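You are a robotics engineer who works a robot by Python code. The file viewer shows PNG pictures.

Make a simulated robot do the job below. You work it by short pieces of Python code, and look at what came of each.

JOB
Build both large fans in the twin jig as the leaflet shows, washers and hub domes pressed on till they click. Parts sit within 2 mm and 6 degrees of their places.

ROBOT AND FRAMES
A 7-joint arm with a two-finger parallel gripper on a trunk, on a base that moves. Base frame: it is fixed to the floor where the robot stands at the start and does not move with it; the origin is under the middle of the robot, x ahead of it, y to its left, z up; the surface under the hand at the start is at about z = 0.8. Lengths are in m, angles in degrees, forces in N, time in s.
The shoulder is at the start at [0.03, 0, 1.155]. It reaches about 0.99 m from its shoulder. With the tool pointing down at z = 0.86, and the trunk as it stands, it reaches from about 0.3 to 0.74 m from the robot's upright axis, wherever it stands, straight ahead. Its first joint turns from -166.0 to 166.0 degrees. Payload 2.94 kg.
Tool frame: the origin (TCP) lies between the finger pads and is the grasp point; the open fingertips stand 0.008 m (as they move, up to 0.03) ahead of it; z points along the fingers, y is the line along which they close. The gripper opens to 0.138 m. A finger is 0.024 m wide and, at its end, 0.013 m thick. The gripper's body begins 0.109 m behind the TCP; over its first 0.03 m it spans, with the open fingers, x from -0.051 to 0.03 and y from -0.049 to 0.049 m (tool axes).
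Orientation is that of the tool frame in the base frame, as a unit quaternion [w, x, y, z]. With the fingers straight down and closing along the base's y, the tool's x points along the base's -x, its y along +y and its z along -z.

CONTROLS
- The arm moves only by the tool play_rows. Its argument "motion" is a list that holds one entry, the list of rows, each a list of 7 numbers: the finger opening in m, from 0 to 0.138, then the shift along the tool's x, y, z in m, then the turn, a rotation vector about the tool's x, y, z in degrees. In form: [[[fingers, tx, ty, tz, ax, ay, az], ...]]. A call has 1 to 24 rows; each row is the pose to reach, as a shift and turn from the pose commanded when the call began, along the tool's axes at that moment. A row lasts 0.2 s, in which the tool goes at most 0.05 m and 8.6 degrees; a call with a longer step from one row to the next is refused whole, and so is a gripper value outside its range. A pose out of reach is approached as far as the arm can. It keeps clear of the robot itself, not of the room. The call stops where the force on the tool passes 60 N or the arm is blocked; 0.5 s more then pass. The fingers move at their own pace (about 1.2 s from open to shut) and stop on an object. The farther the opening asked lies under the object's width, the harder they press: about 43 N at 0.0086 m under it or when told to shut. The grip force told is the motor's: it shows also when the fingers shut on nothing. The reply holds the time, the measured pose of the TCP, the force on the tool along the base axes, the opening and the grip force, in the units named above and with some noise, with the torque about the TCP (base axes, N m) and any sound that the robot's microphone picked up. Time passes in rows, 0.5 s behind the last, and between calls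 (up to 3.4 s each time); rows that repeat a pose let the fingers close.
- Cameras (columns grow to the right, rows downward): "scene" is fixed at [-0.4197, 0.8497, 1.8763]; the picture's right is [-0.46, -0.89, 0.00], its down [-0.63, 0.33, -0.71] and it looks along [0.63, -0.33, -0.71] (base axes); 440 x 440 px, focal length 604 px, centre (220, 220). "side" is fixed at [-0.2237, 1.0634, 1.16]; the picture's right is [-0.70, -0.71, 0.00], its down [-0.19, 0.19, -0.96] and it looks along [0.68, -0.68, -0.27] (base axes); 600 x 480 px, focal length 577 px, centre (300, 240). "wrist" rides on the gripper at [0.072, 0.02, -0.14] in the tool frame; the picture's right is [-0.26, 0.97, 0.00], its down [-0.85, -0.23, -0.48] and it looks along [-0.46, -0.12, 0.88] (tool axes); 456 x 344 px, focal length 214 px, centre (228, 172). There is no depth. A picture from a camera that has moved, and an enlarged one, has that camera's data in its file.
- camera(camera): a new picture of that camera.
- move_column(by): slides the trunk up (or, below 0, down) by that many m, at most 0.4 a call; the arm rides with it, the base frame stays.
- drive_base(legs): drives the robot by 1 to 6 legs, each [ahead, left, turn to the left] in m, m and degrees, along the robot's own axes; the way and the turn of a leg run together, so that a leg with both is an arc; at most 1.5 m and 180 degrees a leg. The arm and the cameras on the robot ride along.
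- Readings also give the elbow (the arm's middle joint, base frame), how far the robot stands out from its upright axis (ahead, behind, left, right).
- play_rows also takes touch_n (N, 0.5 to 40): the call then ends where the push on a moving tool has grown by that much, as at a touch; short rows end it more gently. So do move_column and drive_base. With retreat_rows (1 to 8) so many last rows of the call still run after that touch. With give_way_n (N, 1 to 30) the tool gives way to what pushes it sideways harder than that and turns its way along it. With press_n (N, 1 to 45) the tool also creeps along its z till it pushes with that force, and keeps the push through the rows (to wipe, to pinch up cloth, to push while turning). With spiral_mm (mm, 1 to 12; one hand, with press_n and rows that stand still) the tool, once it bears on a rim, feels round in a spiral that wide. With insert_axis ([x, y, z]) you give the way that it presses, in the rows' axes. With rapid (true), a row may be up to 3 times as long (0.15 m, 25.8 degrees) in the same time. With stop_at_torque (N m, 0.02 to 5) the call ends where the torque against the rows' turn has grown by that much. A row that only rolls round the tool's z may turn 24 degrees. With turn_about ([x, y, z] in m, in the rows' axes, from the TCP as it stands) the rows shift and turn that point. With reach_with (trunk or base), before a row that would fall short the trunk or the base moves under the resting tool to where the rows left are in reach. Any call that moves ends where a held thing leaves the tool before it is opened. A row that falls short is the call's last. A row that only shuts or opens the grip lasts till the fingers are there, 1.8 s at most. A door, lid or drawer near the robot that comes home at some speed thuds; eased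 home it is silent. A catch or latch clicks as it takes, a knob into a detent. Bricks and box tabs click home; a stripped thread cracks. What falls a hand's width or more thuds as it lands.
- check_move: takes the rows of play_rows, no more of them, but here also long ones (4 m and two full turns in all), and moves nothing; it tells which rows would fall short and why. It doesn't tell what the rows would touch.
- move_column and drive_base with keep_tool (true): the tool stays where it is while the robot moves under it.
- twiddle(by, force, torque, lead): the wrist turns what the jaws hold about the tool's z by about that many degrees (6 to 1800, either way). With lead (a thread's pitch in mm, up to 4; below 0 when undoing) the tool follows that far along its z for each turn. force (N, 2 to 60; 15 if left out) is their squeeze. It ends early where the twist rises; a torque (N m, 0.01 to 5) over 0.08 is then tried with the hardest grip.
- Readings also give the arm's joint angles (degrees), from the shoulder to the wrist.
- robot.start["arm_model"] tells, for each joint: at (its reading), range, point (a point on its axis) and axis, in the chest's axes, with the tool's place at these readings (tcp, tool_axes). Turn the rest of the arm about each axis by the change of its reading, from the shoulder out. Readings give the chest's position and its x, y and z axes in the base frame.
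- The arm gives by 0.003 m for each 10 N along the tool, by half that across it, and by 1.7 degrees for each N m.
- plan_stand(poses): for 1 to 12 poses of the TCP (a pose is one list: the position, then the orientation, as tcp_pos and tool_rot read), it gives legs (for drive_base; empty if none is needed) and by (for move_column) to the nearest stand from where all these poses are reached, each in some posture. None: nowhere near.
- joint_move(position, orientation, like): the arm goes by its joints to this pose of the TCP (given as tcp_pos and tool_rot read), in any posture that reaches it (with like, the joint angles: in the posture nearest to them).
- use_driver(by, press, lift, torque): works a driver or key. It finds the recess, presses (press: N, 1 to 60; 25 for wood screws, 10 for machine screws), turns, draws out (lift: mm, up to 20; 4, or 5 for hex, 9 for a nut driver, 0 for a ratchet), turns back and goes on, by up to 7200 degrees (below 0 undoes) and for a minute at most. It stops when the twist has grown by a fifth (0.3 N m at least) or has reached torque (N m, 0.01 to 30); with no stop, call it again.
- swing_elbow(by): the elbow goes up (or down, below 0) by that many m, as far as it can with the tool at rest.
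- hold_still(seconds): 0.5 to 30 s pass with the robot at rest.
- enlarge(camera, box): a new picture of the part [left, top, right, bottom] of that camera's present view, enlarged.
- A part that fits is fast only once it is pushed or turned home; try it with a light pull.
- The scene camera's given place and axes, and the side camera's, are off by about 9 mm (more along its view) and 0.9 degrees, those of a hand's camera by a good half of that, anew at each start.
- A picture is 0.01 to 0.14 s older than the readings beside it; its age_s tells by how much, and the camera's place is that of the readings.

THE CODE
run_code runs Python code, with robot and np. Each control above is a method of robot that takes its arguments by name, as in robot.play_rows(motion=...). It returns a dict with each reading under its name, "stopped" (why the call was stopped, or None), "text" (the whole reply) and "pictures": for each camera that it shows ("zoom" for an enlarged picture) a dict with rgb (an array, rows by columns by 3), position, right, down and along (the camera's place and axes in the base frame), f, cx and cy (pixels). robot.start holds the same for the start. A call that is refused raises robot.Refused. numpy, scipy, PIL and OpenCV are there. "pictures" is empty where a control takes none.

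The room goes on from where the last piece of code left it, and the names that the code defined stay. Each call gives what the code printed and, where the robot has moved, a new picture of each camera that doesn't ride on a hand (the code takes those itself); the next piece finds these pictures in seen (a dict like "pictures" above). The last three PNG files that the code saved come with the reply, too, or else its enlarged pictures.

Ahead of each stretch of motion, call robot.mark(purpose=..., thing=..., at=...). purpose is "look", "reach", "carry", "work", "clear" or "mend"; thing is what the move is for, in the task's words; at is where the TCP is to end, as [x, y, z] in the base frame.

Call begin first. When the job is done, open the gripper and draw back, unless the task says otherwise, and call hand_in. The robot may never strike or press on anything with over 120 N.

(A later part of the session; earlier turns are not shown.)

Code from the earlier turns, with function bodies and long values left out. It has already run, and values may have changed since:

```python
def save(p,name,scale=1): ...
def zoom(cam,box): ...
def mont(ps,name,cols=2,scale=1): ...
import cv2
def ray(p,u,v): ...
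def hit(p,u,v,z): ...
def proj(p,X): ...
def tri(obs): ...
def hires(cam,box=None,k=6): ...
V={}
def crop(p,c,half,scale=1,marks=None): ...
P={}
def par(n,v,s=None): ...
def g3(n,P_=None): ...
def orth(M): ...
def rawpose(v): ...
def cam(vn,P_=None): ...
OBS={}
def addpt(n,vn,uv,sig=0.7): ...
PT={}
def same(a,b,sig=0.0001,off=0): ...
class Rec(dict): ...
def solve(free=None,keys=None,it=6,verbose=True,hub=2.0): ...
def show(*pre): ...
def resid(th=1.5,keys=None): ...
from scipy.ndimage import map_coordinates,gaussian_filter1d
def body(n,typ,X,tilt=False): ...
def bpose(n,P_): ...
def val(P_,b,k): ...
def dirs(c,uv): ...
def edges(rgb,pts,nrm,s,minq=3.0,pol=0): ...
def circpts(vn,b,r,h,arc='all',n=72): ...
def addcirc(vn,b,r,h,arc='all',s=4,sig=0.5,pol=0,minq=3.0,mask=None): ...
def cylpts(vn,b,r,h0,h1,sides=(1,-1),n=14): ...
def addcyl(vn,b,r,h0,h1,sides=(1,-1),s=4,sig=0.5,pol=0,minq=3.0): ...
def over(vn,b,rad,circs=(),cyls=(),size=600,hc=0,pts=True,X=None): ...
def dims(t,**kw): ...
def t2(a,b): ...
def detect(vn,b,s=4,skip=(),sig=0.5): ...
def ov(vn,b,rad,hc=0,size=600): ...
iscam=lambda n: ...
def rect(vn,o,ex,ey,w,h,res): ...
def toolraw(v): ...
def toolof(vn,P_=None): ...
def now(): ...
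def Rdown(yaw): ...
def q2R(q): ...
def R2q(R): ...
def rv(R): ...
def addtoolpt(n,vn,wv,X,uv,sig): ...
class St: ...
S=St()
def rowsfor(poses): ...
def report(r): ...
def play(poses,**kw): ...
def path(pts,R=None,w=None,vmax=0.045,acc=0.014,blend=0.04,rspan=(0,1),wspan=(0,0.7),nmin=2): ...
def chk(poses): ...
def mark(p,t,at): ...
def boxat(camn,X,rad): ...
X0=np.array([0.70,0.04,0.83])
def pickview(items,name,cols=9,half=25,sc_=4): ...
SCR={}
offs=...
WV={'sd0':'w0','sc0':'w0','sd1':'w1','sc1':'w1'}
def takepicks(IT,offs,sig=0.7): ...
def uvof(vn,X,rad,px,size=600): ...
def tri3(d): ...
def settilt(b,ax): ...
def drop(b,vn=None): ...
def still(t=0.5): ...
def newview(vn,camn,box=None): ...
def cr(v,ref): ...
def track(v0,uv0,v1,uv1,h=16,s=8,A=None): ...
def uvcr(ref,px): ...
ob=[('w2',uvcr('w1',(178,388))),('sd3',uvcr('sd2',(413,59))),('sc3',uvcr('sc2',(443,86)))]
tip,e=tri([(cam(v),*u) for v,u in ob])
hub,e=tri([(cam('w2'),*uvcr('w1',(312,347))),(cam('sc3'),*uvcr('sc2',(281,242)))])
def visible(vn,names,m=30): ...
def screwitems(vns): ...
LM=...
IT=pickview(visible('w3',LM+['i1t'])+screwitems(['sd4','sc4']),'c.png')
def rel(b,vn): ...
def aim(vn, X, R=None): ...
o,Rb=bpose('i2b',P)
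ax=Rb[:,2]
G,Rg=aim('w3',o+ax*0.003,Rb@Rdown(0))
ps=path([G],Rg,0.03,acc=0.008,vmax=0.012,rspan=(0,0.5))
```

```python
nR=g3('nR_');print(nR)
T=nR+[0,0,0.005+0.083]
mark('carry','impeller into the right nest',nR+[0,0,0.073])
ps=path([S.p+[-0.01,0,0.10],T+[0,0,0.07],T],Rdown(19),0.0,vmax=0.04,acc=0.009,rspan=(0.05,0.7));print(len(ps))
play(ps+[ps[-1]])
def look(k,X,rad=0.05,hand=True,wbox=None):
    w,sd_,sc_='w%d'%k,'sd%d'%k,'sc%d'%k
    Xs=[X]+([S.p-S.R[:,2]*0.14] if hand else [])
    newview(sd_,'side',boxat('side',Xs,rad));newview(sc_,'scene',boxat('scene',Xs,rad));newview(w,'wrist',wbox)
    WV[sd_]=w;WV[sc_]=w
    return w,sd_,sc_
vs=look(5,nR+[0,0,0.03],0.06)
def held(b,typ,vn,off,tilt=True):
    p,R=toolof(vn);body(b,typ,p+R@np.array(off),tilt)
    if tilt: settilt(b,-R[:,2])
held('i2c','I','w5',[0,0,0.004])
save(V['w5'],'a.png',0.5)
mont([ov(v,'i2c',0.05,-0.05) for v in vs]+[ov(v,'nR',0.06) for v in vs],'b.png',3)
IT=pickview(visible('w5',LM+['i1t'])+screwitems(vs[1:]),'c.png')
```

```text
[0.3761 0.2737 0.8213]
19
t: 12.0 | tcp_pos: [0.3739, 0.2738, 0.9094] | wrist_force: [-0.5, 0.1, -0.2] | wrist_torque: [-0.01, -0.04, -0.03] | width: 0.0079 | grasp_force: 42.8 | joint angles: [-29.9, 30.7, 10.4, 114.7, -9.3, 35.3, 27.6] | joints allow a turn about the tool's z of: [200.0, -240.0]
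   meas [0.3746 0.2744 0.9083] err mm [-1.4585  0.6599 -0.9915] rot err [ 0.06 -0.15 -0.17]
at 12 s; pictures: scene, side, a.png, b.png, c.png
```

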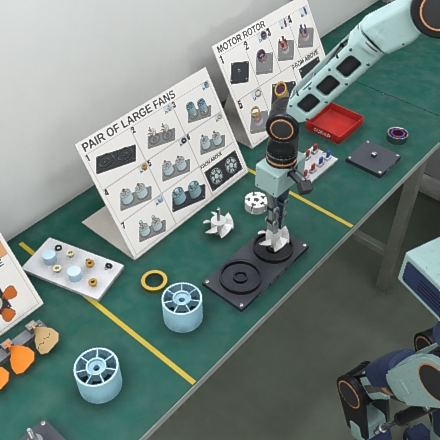

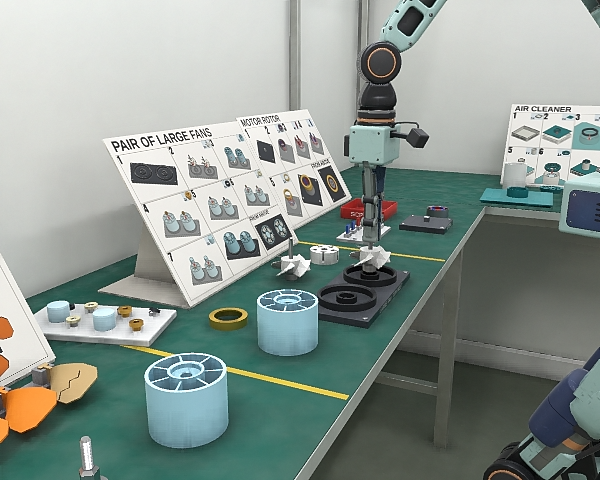

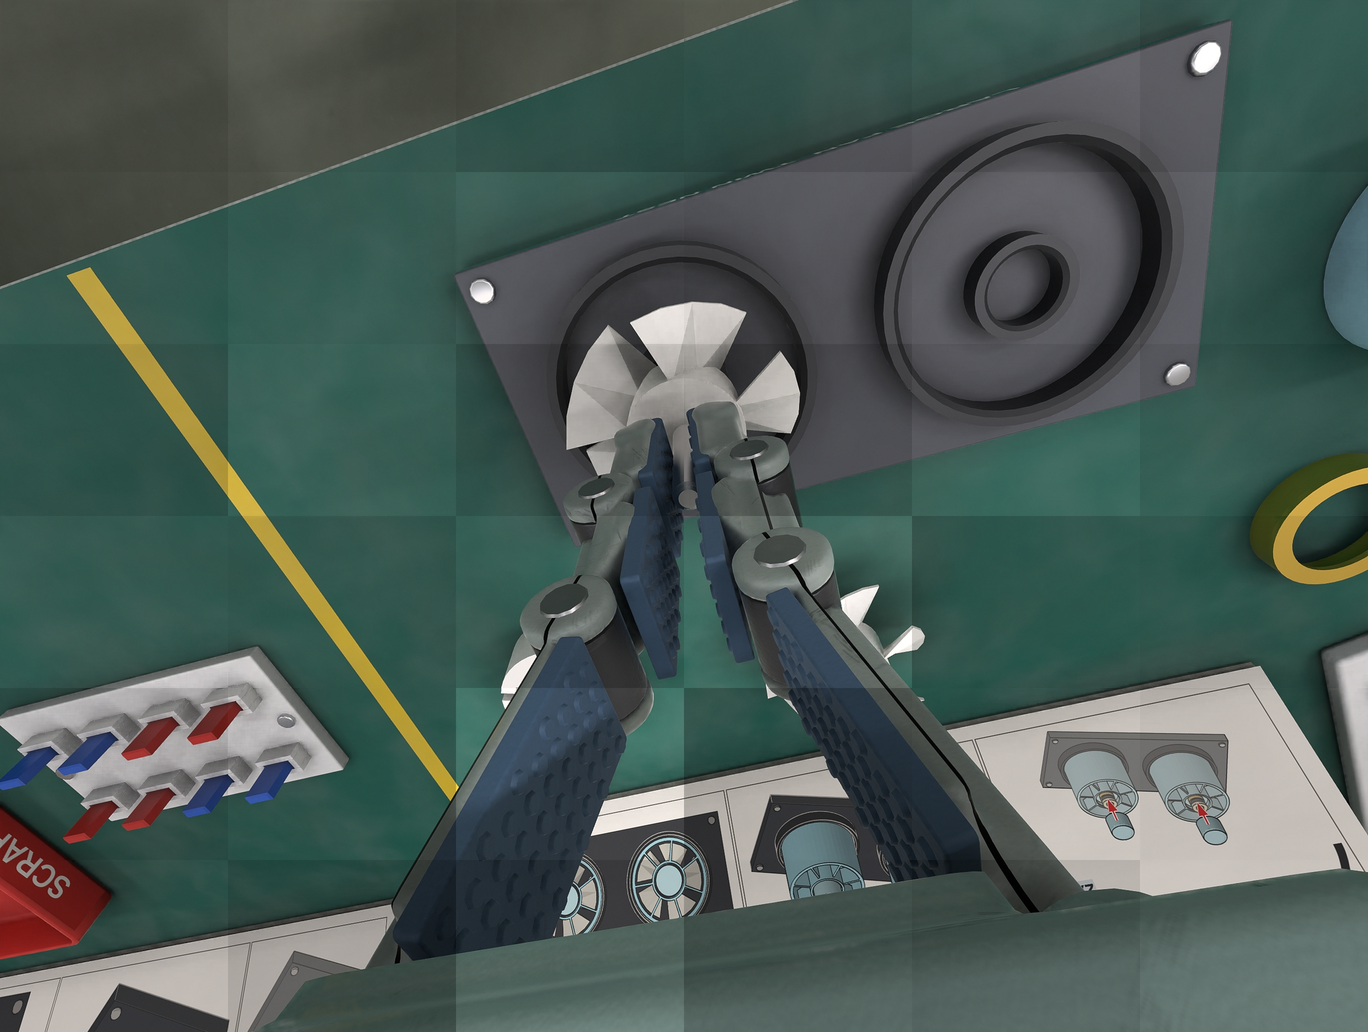

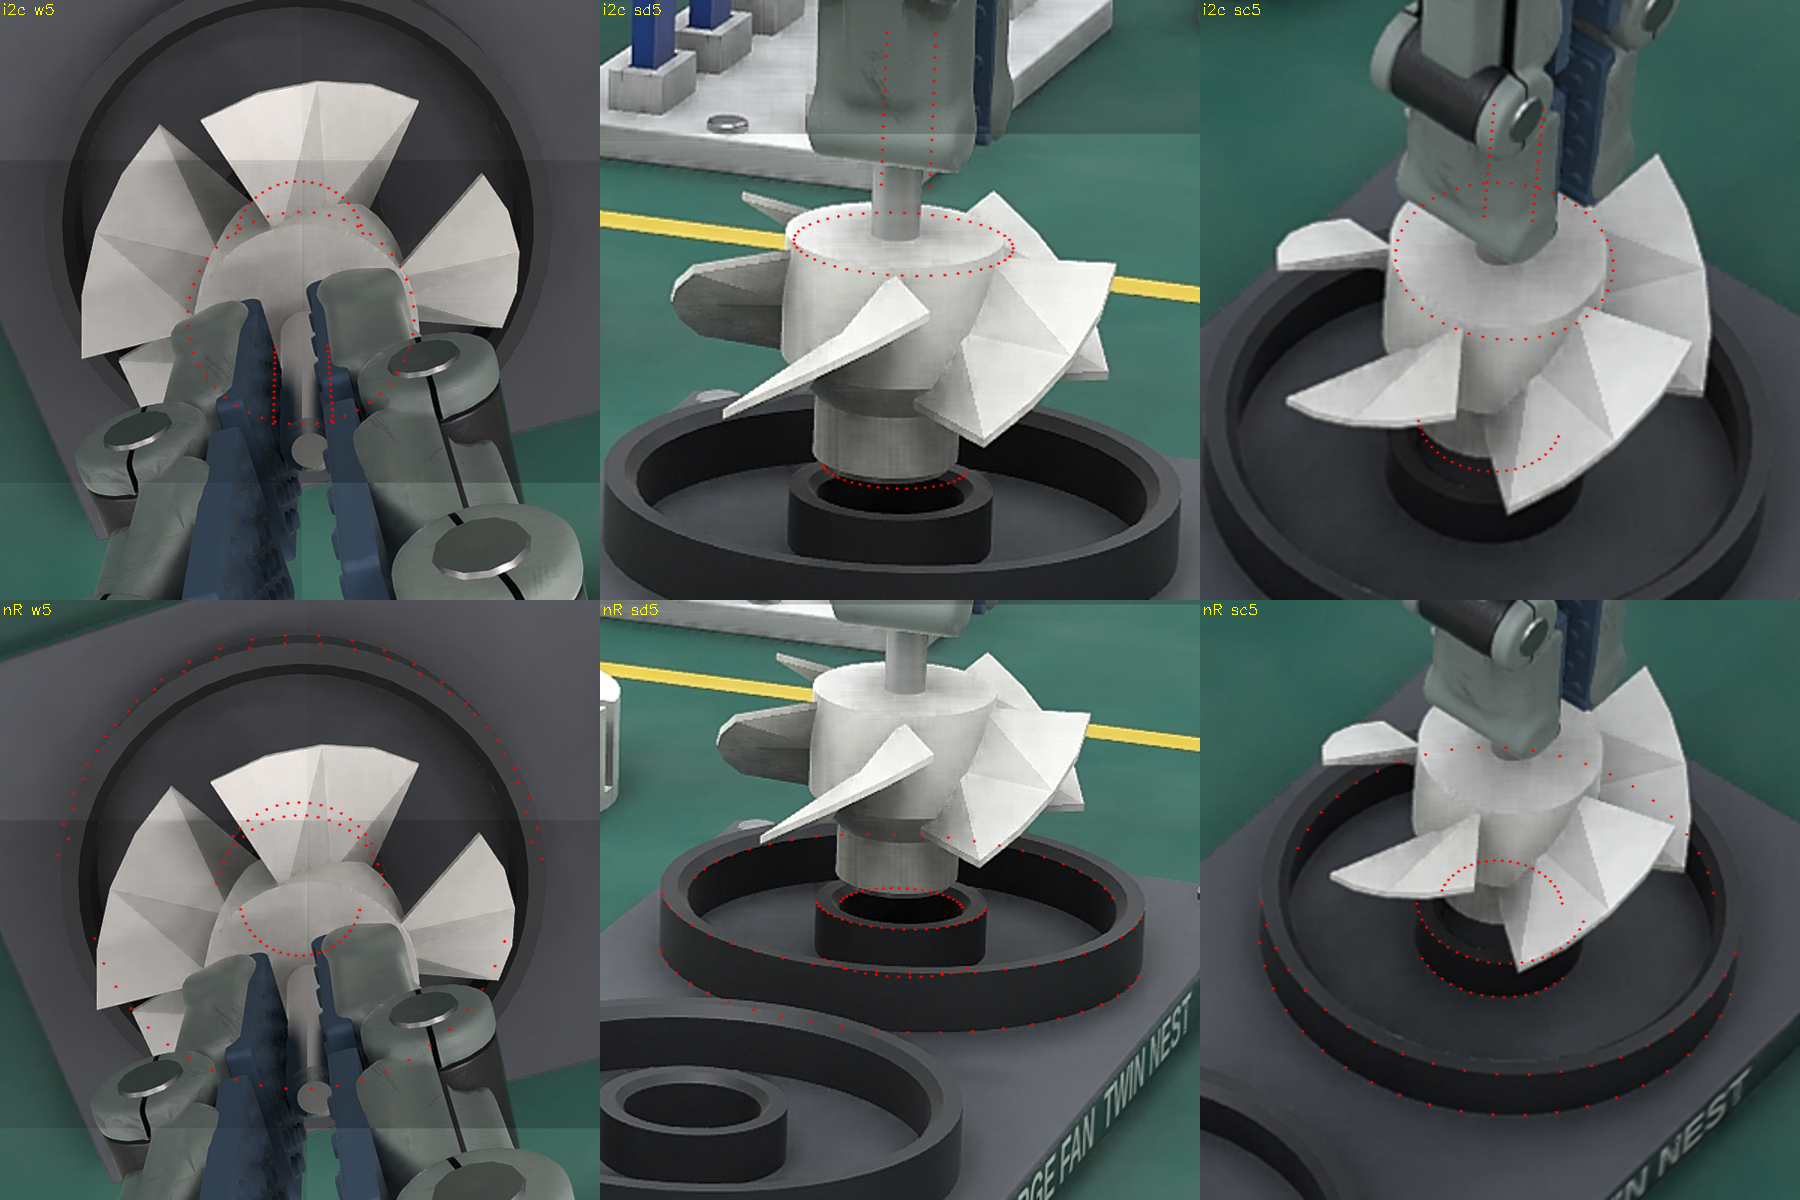

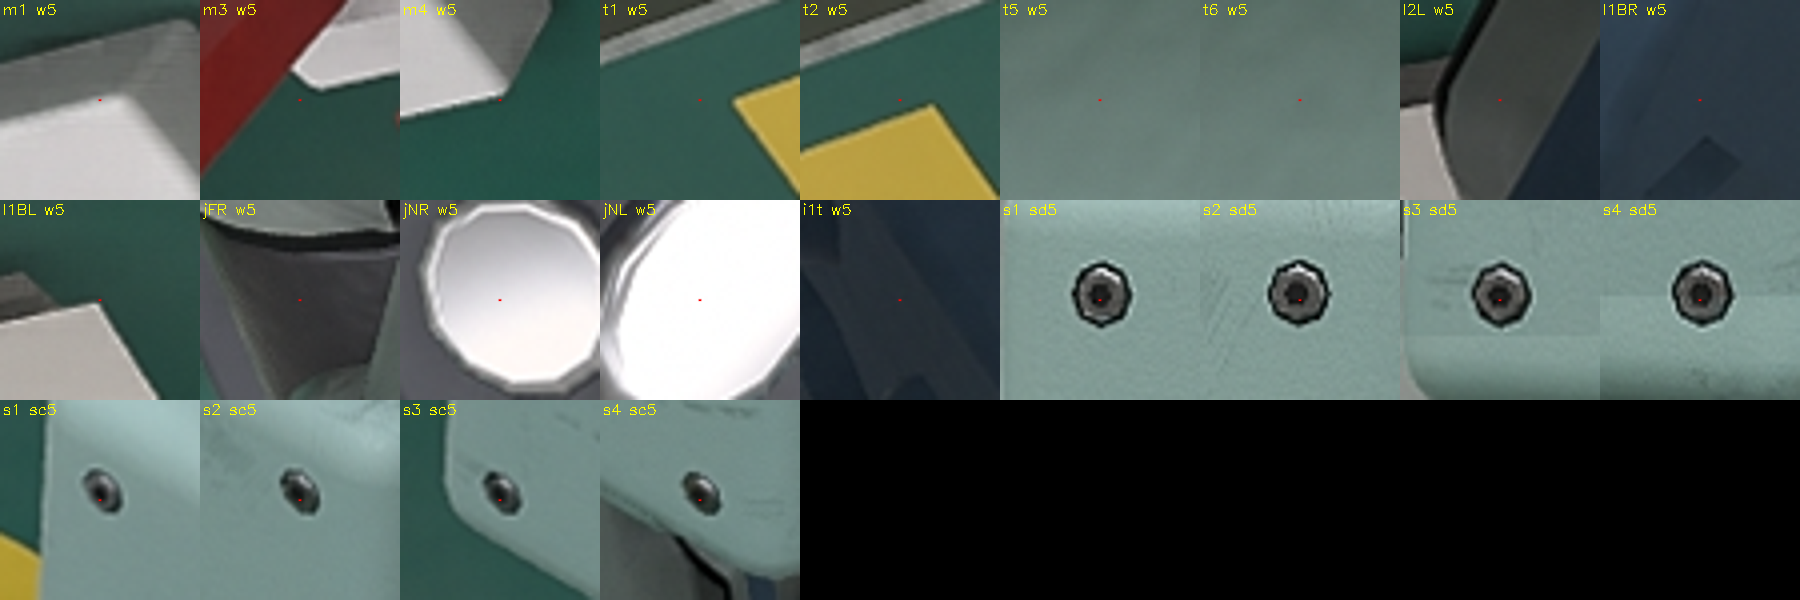

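```python
def circpts(vn,b,r,h,arc='all',n=72):
    c=cam(vn);o,R=bpose(b,P);q=R.T@(c['position']-o);a0=np.arctan2(q[1],q[0]);rr=val(P,b,r)
    lim=np.degrees(np.arccos(min(1,rr/np.hypot(q[0],q[1]))))
    arcs={'all':[(-180,180)],'near':[(-lim+12,lim-12)],'far':[(lim+15,345-lim)]}.get(arc) if isinstance(arc,str) else arc
    a=np.concatenate([np.radians(np.arange(l,u,360/n)) for l,u in arcs])+a0
    if len(a)==0: return np.zeros((0,2)),np.zeros((0,2))
    f=lambda a,rr:proj(c,o+np.c_[rr*np.cos(a),rr*np.sin(a),np.full(len(a),val(P,b,h))]@R.T)
    p=f(a,rr);t=f(a+1e-4,rr)-p;t/=np.linalg.norm(t,axis=1)[:,None];nn=np.c_[t[:,1],-t[:,0]]
    nn*=np.sign(((f(a,rr*1.01)-p)*nn).sum(1))[:,None]
    return p,nn
takepicks(IT,[(27,-7),None,(8,-6),(32,1),(34,3),None,None,None,None,(-2,2),None,(19,-4),None,None,(2,-5),(-1,-7),(2,-5),(2,-7),(3,-9),(0,-9),(3,-7),(2,-7)])
solve(free=lambda n:n.startswith('w5'))
for s in(4,2):
    detect('w5','nL',s);solve()
held('i2c','I','w5',[0,0,0.003])
for s in(5,3,2):
    addcirc('sd5','i2c','rh','hh','all',s);addcirc('sd5','i2c','rf','hb','near',s,pol=-1);addcyl('sd5','i2c','rf',-0.078,-0.072,s=s,pol=-1);addcyl('sd5','i2c','rs',-0.039,-0.030,s=s)
    addcirc('sc5','i2c','rh','hh',[(-120,120)],s);addcirc('sc5','i2c','rf','hb',[(-80,-5)],s,pol=-1)
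    addcirc('w5','i2c','rh','hh',[(-70,70)],s)
    addpt('i2c','w5',(2*689,2*499),2)
    solve(free=lambda n:n.startswith('i2c'))
show('w5','wrist','i2c','nR','nL','ZT');resid(1.2);print(rel('i2c','w5'))
o,Rb=bpose('i2c',P);foot=o-Rb[:,2]*0.0795;print('foot - socket',(foot-g3('nR_'))*1000)
mont([ov(v,'i2c',0.05,-0.05) for v in vs]+[ov('w5','nL',0.08),ov('w5','nR',0.06)],'b.png',3)
```

```text
rms 0.7666126109016049 n 6 step 3.704793337048248e-05
rms 0.42849768992098175 n 180 step 5.30195799110929e-06
rms 0.42757293251035094 n 180 step 1.3904726053907877e-06
rms 2.091291228319157 n 5 step 0.0022407858983707683
rms 1.5577888268803246 n 5 step 0.0002769864477098331
rms 1.2929896385362962 n 5 step 2.55799860248638e-05
w5_dx=-0.01(0.55)  w5_rx=-1.11(0.90)  w5_dy=-0.15(0.54)  w5_ry=0.87(0.91)  w5_dz=0.46(0.34)  w5_rz=0.02(1.00)
wrist_dx=-1.30(0.49)  wrist_rx=-18.16(1.02)  wrist_dy=0.32(0.48)  wrist_ry=6.29(1.13)  wrist_dz=4.96(0.64)  wrist_rz=6.03(1.38)  wrist_f=0.02(0.46)
i2c_x=373.15(0.09)  i2c_y=274.49(0.11)  i2c_z=905.55(0.06)  i2c_tx=1.19(2.37)  i2c_ty=-48.15(2.12)
nR_x=375.95(0.72)  nR_y=273.88(0.70)  nR_z=821.15(0.68)
nL_x=334.93(0.82)  nL_y=386.68(0.82)  nL_z=821.18(0.68)
ZT=799.06(0.71)
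('pt', 'l1BR', 'sc0') 2 [-1.1  1.7]
('pt', 'i2c', 'w5') 2 [-1.8 -9.7]
('c', 'i2c', 'rh', 'hh', 'sd5') 52 (-0.77, 1.49)
('y', 'i2c', 'rs', (-0.039, -0.03), 'sd5') 16 (0.63, 2.63)
('c', 'i2c', 'rh', 'hh', 'sc5') 37 (0.03, 1.82)
(array([0.0011, 0.0008, 0.0031]), array([ 0.0444,  0.0138, -0.9989]))
foot - socket [1.0233 0.7035 4.9917]
at 12 s; pictures: b.png
```

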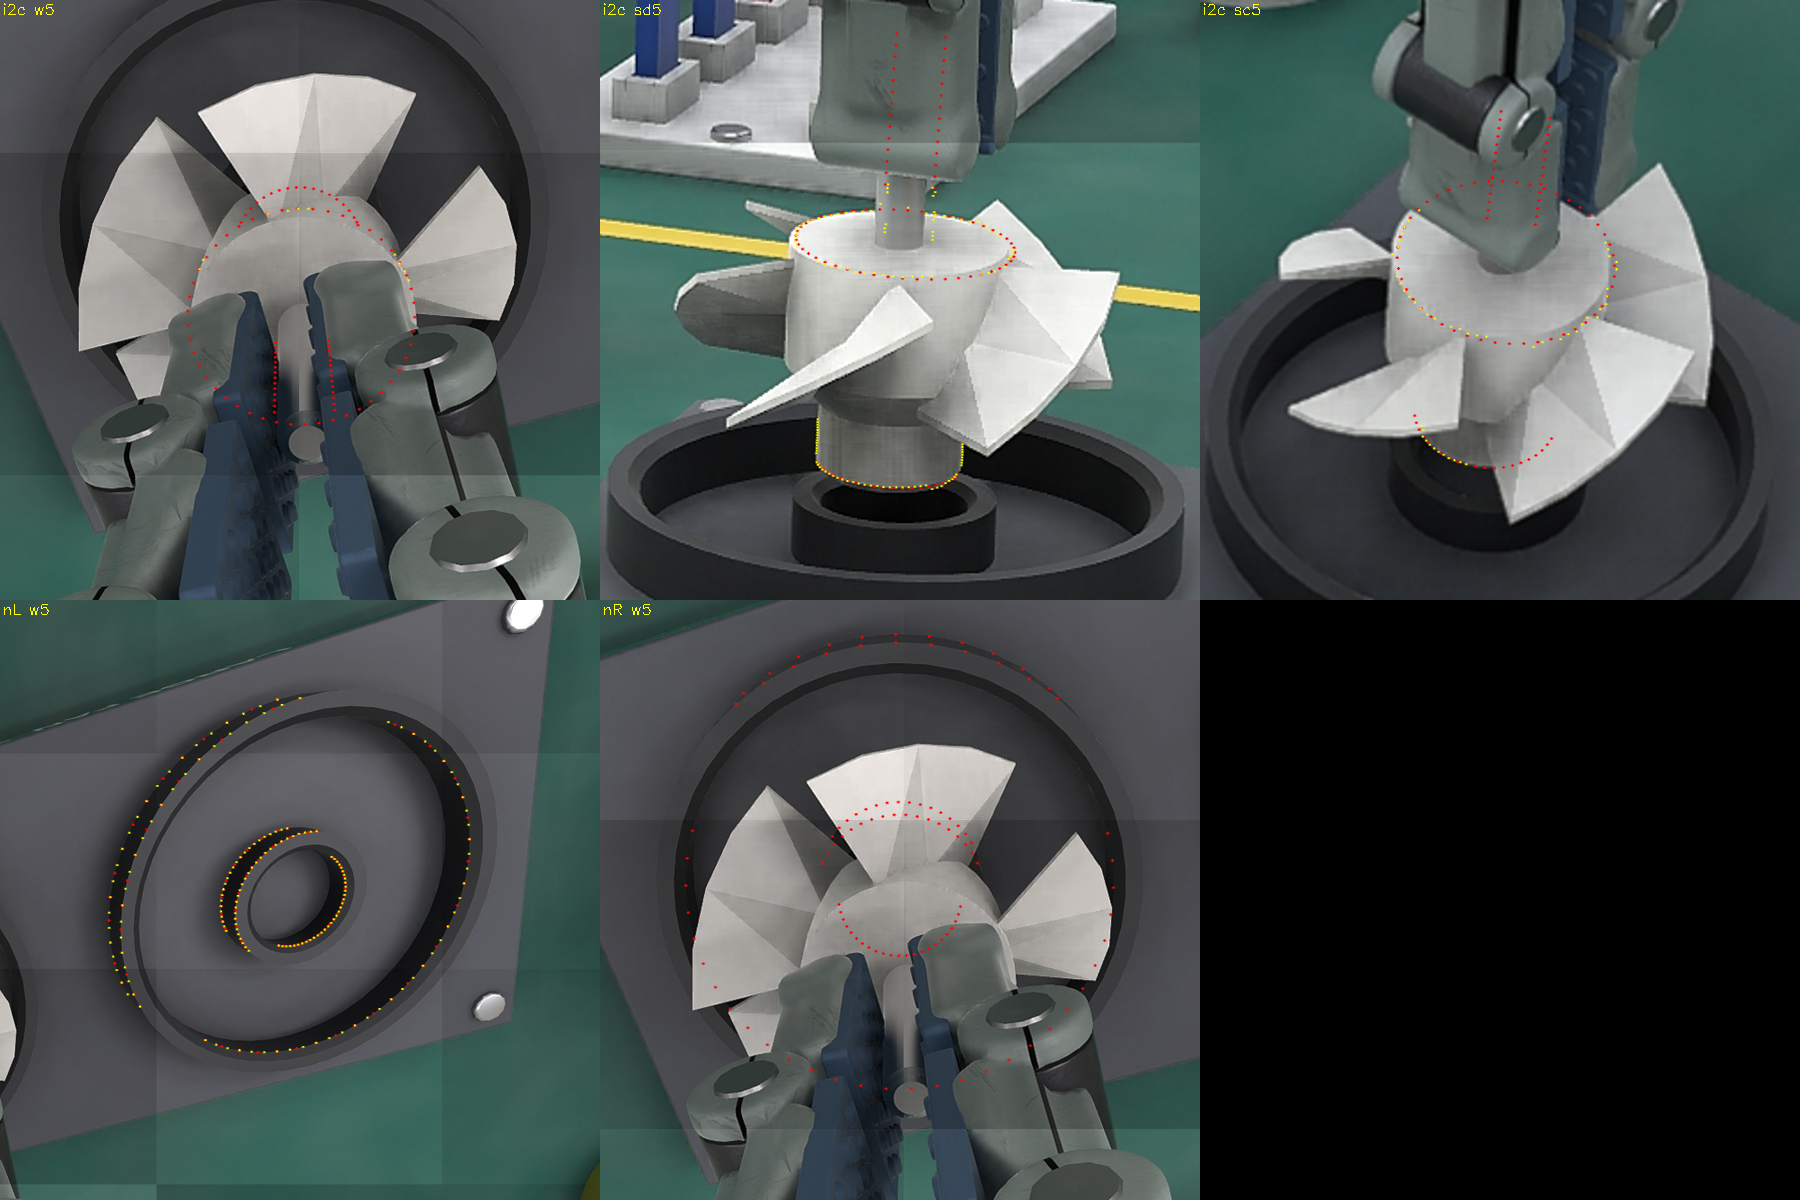

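```python
def featpts(vn,b,f):
    if f[0]=='c': return circpts(vn,b,f[1],f[2],f[3])+(f[4],)
    return cylpts(vn,b,f[1],f[2],f[3],f[5] if len(f)>5 else (1,-1))+(f[4],)
def coarse(b,spec,rng=(0.003,0.003,0.003),step=0.0003):
    o=g3(b+'_');gs=[np.arange(-r,r+1e-9,step) if r>0 else np.array([0.]) for r in rng];D=np.stack(np.meshgrid(*gs,indexing='ij'),-1).reshape(-1,3);tot=np.zeros(len(D))
    for vn,fs in spec.items():
        c=cam(vn)
        for f in fs:
            p,nn,pol=featpts(vn,b,f)
            if len(p)<4: continue
            oc=o+bpose(b,P)[1][:,2]*(val(P,b,f[2]))
            du=proj(c,oc+D)-proj(c,oc);m=np.abs(du).max()+8
            H,W=c['rgb'].shape[:2];x0,y0=np.maximum((p.min(0)-m).astype(int),0);x1,y1=np.minimum((p.max(0)+m).astype(int),[W,H])
            sub=cv2.GaussianBlur(c['rgb'][y0:y1,x0:x1].astype(np.float32),(0,0),1.0).mean(2);gy,gx=np.gradient(sub)
            Q=(p[None]+du[:,None]-0.5-[x0,y0]);g=map_coordinates(gx,[Q[...,1],Q[...,0]],order=1)*nn[:,0]+map_coordinates(gy,[Q[...,1],Q[...,0]],order=1)*nn[:,1]
            g=np.abs(g) if not pol else np.maximum(g*pol,0)
            tot+=np.sqrt(np.minimum(g,25)).sum(1)
    d=D[tot.argmax()]
    for a,x in zip('xyz',o+d): par(b+'_'+a,x,0.05)
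    return d
def fit(b,spec,rng=(0.003,0.003,0.003),ss=(3,2,2),also=(),step=0.0003,quiet=False):
    if rng is not None: d=coarse(b,spec,rng,step)
    for s in ss:
        for vn,fs in spec.items():
            for f in fs:
                if f[0]=='c': addcirc(vn,b,f[1],f[2],f[3],s,pol=f[4],minq=2)
                else: addcyl(vn,b,f[1],f[2],f[3],f[5] if len(f)>5 else (1,-1),s=s,pol=f[4])
        ks=[k for k in OBS if k[1]==b or (k[0]=='same' and (k[1].startswith(b+'_') or k[2].startswith(b+'_')))] if not also else None
        solve(free=lambda n:n.startswith((b+'_',)+tuple(also)),keys=ks,it=15,verbose=False)
    rs=np.concatenate([OBS[k][1](P,cam(OBS[k][0])) for k in OBS if k[1]==b and OBS[k][0]])
    if not quiet: show(b+'_');print('   median res',np.median(np.abs(rs)).round(2),len(rs))
def ovs(b,spec,rad,hc=0,size=600):
    return [over(vn,b,rad,[f[1:4] for f in fs if f[0]=='c'],[f[1:4] for f in fs if f[0]=='y'],hc=hc,size=size) for vn,fs in spec.items()]
def specI(w,sd_,sc_): return {w:[('c','rh','hh',[(-70,70)],0)],sd_:[('c','rh','hh','all',0),('c','rf','hb','near',-1),('y','rf',-0.078,-0.072,-1),('y','rs',-0.039,-0.030,0)],sc_:[('c','rh','hh',[(-120,120)],0),('c','rf','hb',[(-80,-5)],-1)]}
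drop('i2c');held('i2c','I','w5',[0,0,0.003]);addpt('i2c','w5',(2*689,2*499),2)
sp=specI(*vs);fit('i2c',sp);resid(1.2);print(rel('i2c','w5'))
o,Rb=bpose('i2c',P);foot=o-Rb[:,2]*0.0795;print('foot - socket',(foot-g3('nR_'))*1000)
mont(ovs('i2c',sp,0.05,-0.05),'a.png',3)
```

```text
i2c_x=375.64(0.08)  i2c_y=275.12(0.09)  i2c_z=905.61(0.05)  i2c_tx=-6.80(2.08)  i2c_ty=-14.69(1.88)
   median res 0.35 236
('pt', 'l1BR', 'sc0') 2 [-1.1  1.7]
(array([-0.0014,  0.0006,  0.0031]), array([ 0.0101,  0.0106, -0.9999]))
foot - socket [0.8572 0.6967 4.9715]
at 12 s; pictures: a.png
```

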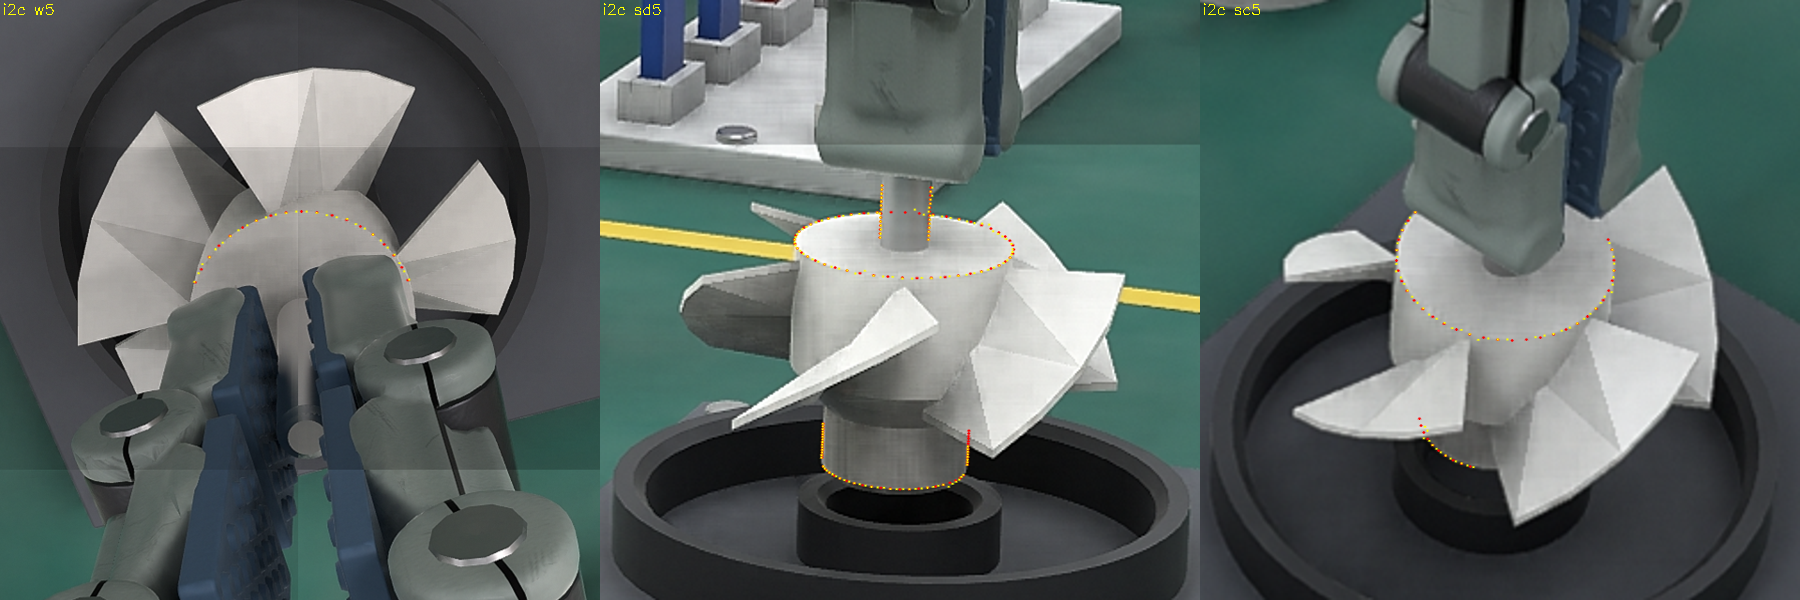

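```python
def align(b,vn,target,href,tilt=True):
    p,R=toolof(vn);o,Rb=bpose(b,P);ref=o+Rb[:,2]*href;dR=Rb.T if tilt else np.eye(3)
    return S.p+(np.array(target)+dR@(p-ref)-p),dR@S.R
def play(poses,**kw):
    err=S.mp-S.p
    r=robot.play_rows(motion=[rowsfor(poses)],**kw)
    S.p,S.R,S.w=np.array(poses[-1][0]),poses[-1][1],poses[-1][2]
    report(r);S.r=r
    if r['stopped'] or 'press_n' in kw or 'give_way_n' in kw:
        S.p=S.p.copy();S.p[2]=S.mp[2]-err[2];print('   stopped:',r['stopped'])
    return r
nR=g3('nR_');A,RA=align('i2c','w5',nR+[0,0,0.003],-0.0795);Z=np.array([0,0,1.])
ps=[(A-Z*d,RA,0.0) for d in (0,0.002,0.005,0.008,0.010,0.0115,0.0125,0.0135,0.0145)]
play(ps,touch_n=4)
ps_=[zoom('side',boxat('side',[nR+[0,0,0.03]],0.06)),zoom('scene',boxat('scene',[nR+[0,0,0.03]],0.06))];mont(ps_,'a.png',2,1.3)
```

```text
t: 13.9 | tcp_pos: [0.3762, 0.2731, 0.8953] | wrist_force: [-0.2, 0.1, 2.0] | wrist_torque: [-0.01, 0.04, 0.01] | width: 0.0079 | grasp_force: 42.8 | joint angles: [-28.9, 32.7, 10.7, 114.4, -8.8, 34.0, 26.4] | joints allow a turn about the tool's z of: [210.0, -240.0]
   meas [0.3755 0.2715 0.8937] err mm [-0.8854 -0.9793  0.8974] rot err [-0.03 -0.14 -0.12]
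at 14 s; pictures: scene, side, a.png
```

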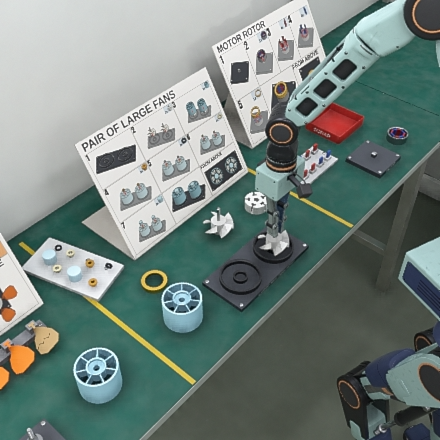

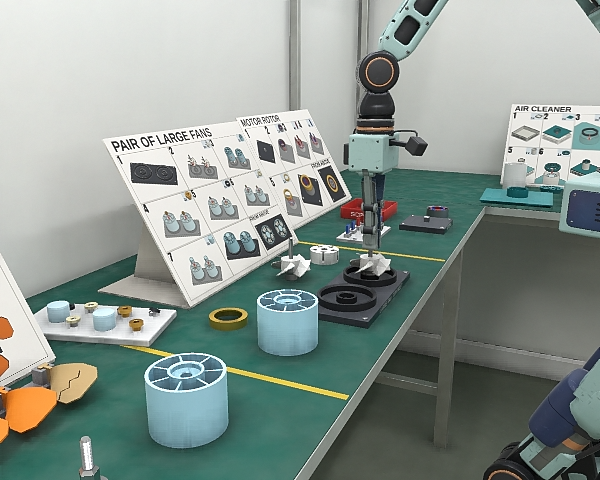

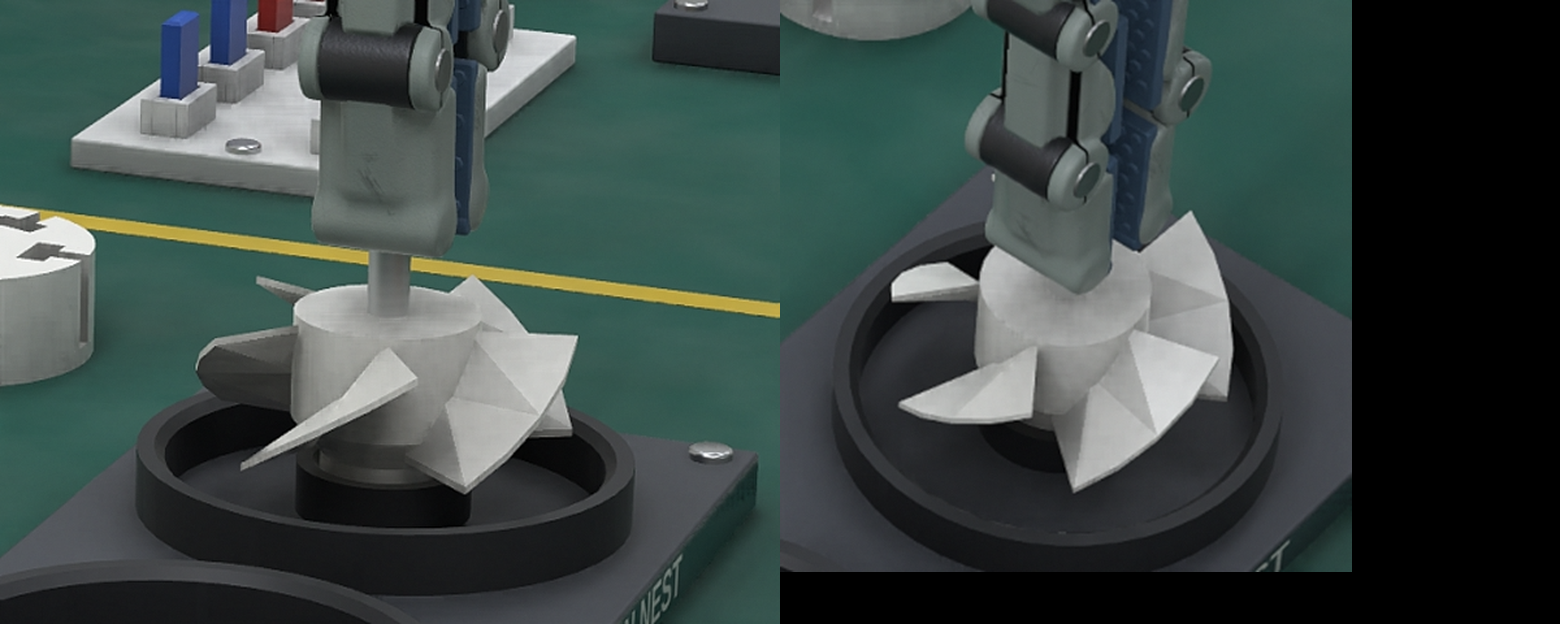

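```python
i1=g3('i1_');print(i1)
mark('clear','impeller in the right nest',S.p+[0,0,0.05])
play([(S.p,S.R,0.035)])
mark('reach','impeller for the left fan',i1+[0,0,0.003])
ps=path([S.p+[0,0,0.062],i1+[0,0,0.075],i1+[0,0,0.04]],Rdown(35),0.035,acc=0.009,vmax=0.035,blend=0.03,rspan=(0.2,0.9));print(len(ps))
play(ps+[ps[-1]])
vs=look(6,i1+[0,0,-0.04],0.06)
newview('sd6n','side',boxat('side',[nR+[0,0,0.03]],0.06));newview('sc6n','scene',boxat('scene',[nR+[0,0,0.03]],0.06))
save(V['w6'],'a.png',0.5)
body('iR','I',nR+[0,0,0.07],True)
spF={'sd6n':[('c','rh','hh','all',0),('y','rs',-0.035,-0.004,0)],'sc6n':[('c','rh','hh','all',0),('y','rs',-0.035,-0.004,0)]}
fit('iR',spF);print((g3('iR_')-nR)*1000)
mont([ov(v,'i1',0.05,-0.04) for v in vs]+ovs('iR',spF,0.06,-0.04),'b.png',3)
IT=pickview(visible('w6',LM+['i1t'])+screwitems(vs[1:]),'c.png')
```

```text
[0.4968 0.3542 0.8792]
t: 14.7 | tcp_pos: [0.3757, 0.2721, 0.8924] | wrist_force: [0.5, 0.6, -0.2] | mean force: [-0.35, -0.14, 0.89] | wrist_torque: [0.02, -0.01, -0.01] | width: 0.0358 | grasp_force: 0.1 | joint angles: [-29.0, 33.0, 10.6, 114.5, -8.9, 33.7, 26.5] | joints allow a turn about the tool's z of: [210.0, -240.0]
   meas [0.3744 0.2739 0.8925] err mm [-1.9912  1.4552 -0.3518] rot err [ 0.05 -0.1  -0.17]
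11
t: 17.5 | tcp_pos: [0.4955, 0.3522, 0.9189] | wrist_force: [-0.3, -1.2, -0.1] | wrist_torque: [0.01, -0.02, -0.02] | width: 0.0358 | grasp_force: 0.1 | joint angles: [-28.4, 47.6, 13.7, 80.3, -12.3, 53.5, 10.2] | joints allow a turn about the tool's z of: [200.0, -210.0]
   meas [0.4976 0.3552 0.9186] err mm [ 0.8468  1.0313 -0.6016] rot err [ 0.26  0.01 -0.05]
iR_x=376.39(0.15)  iR_y=273.92(0.17)  iR_z=891.22(0.09)  iR_tx=-1.24(3.55)  iR_ty=-2.28(3.39)
   median res 0.26 197
[ 0.4388  0.0402 70.0677]
at 18 s; pictures: scene, side, a.png, b.png, c.png
```

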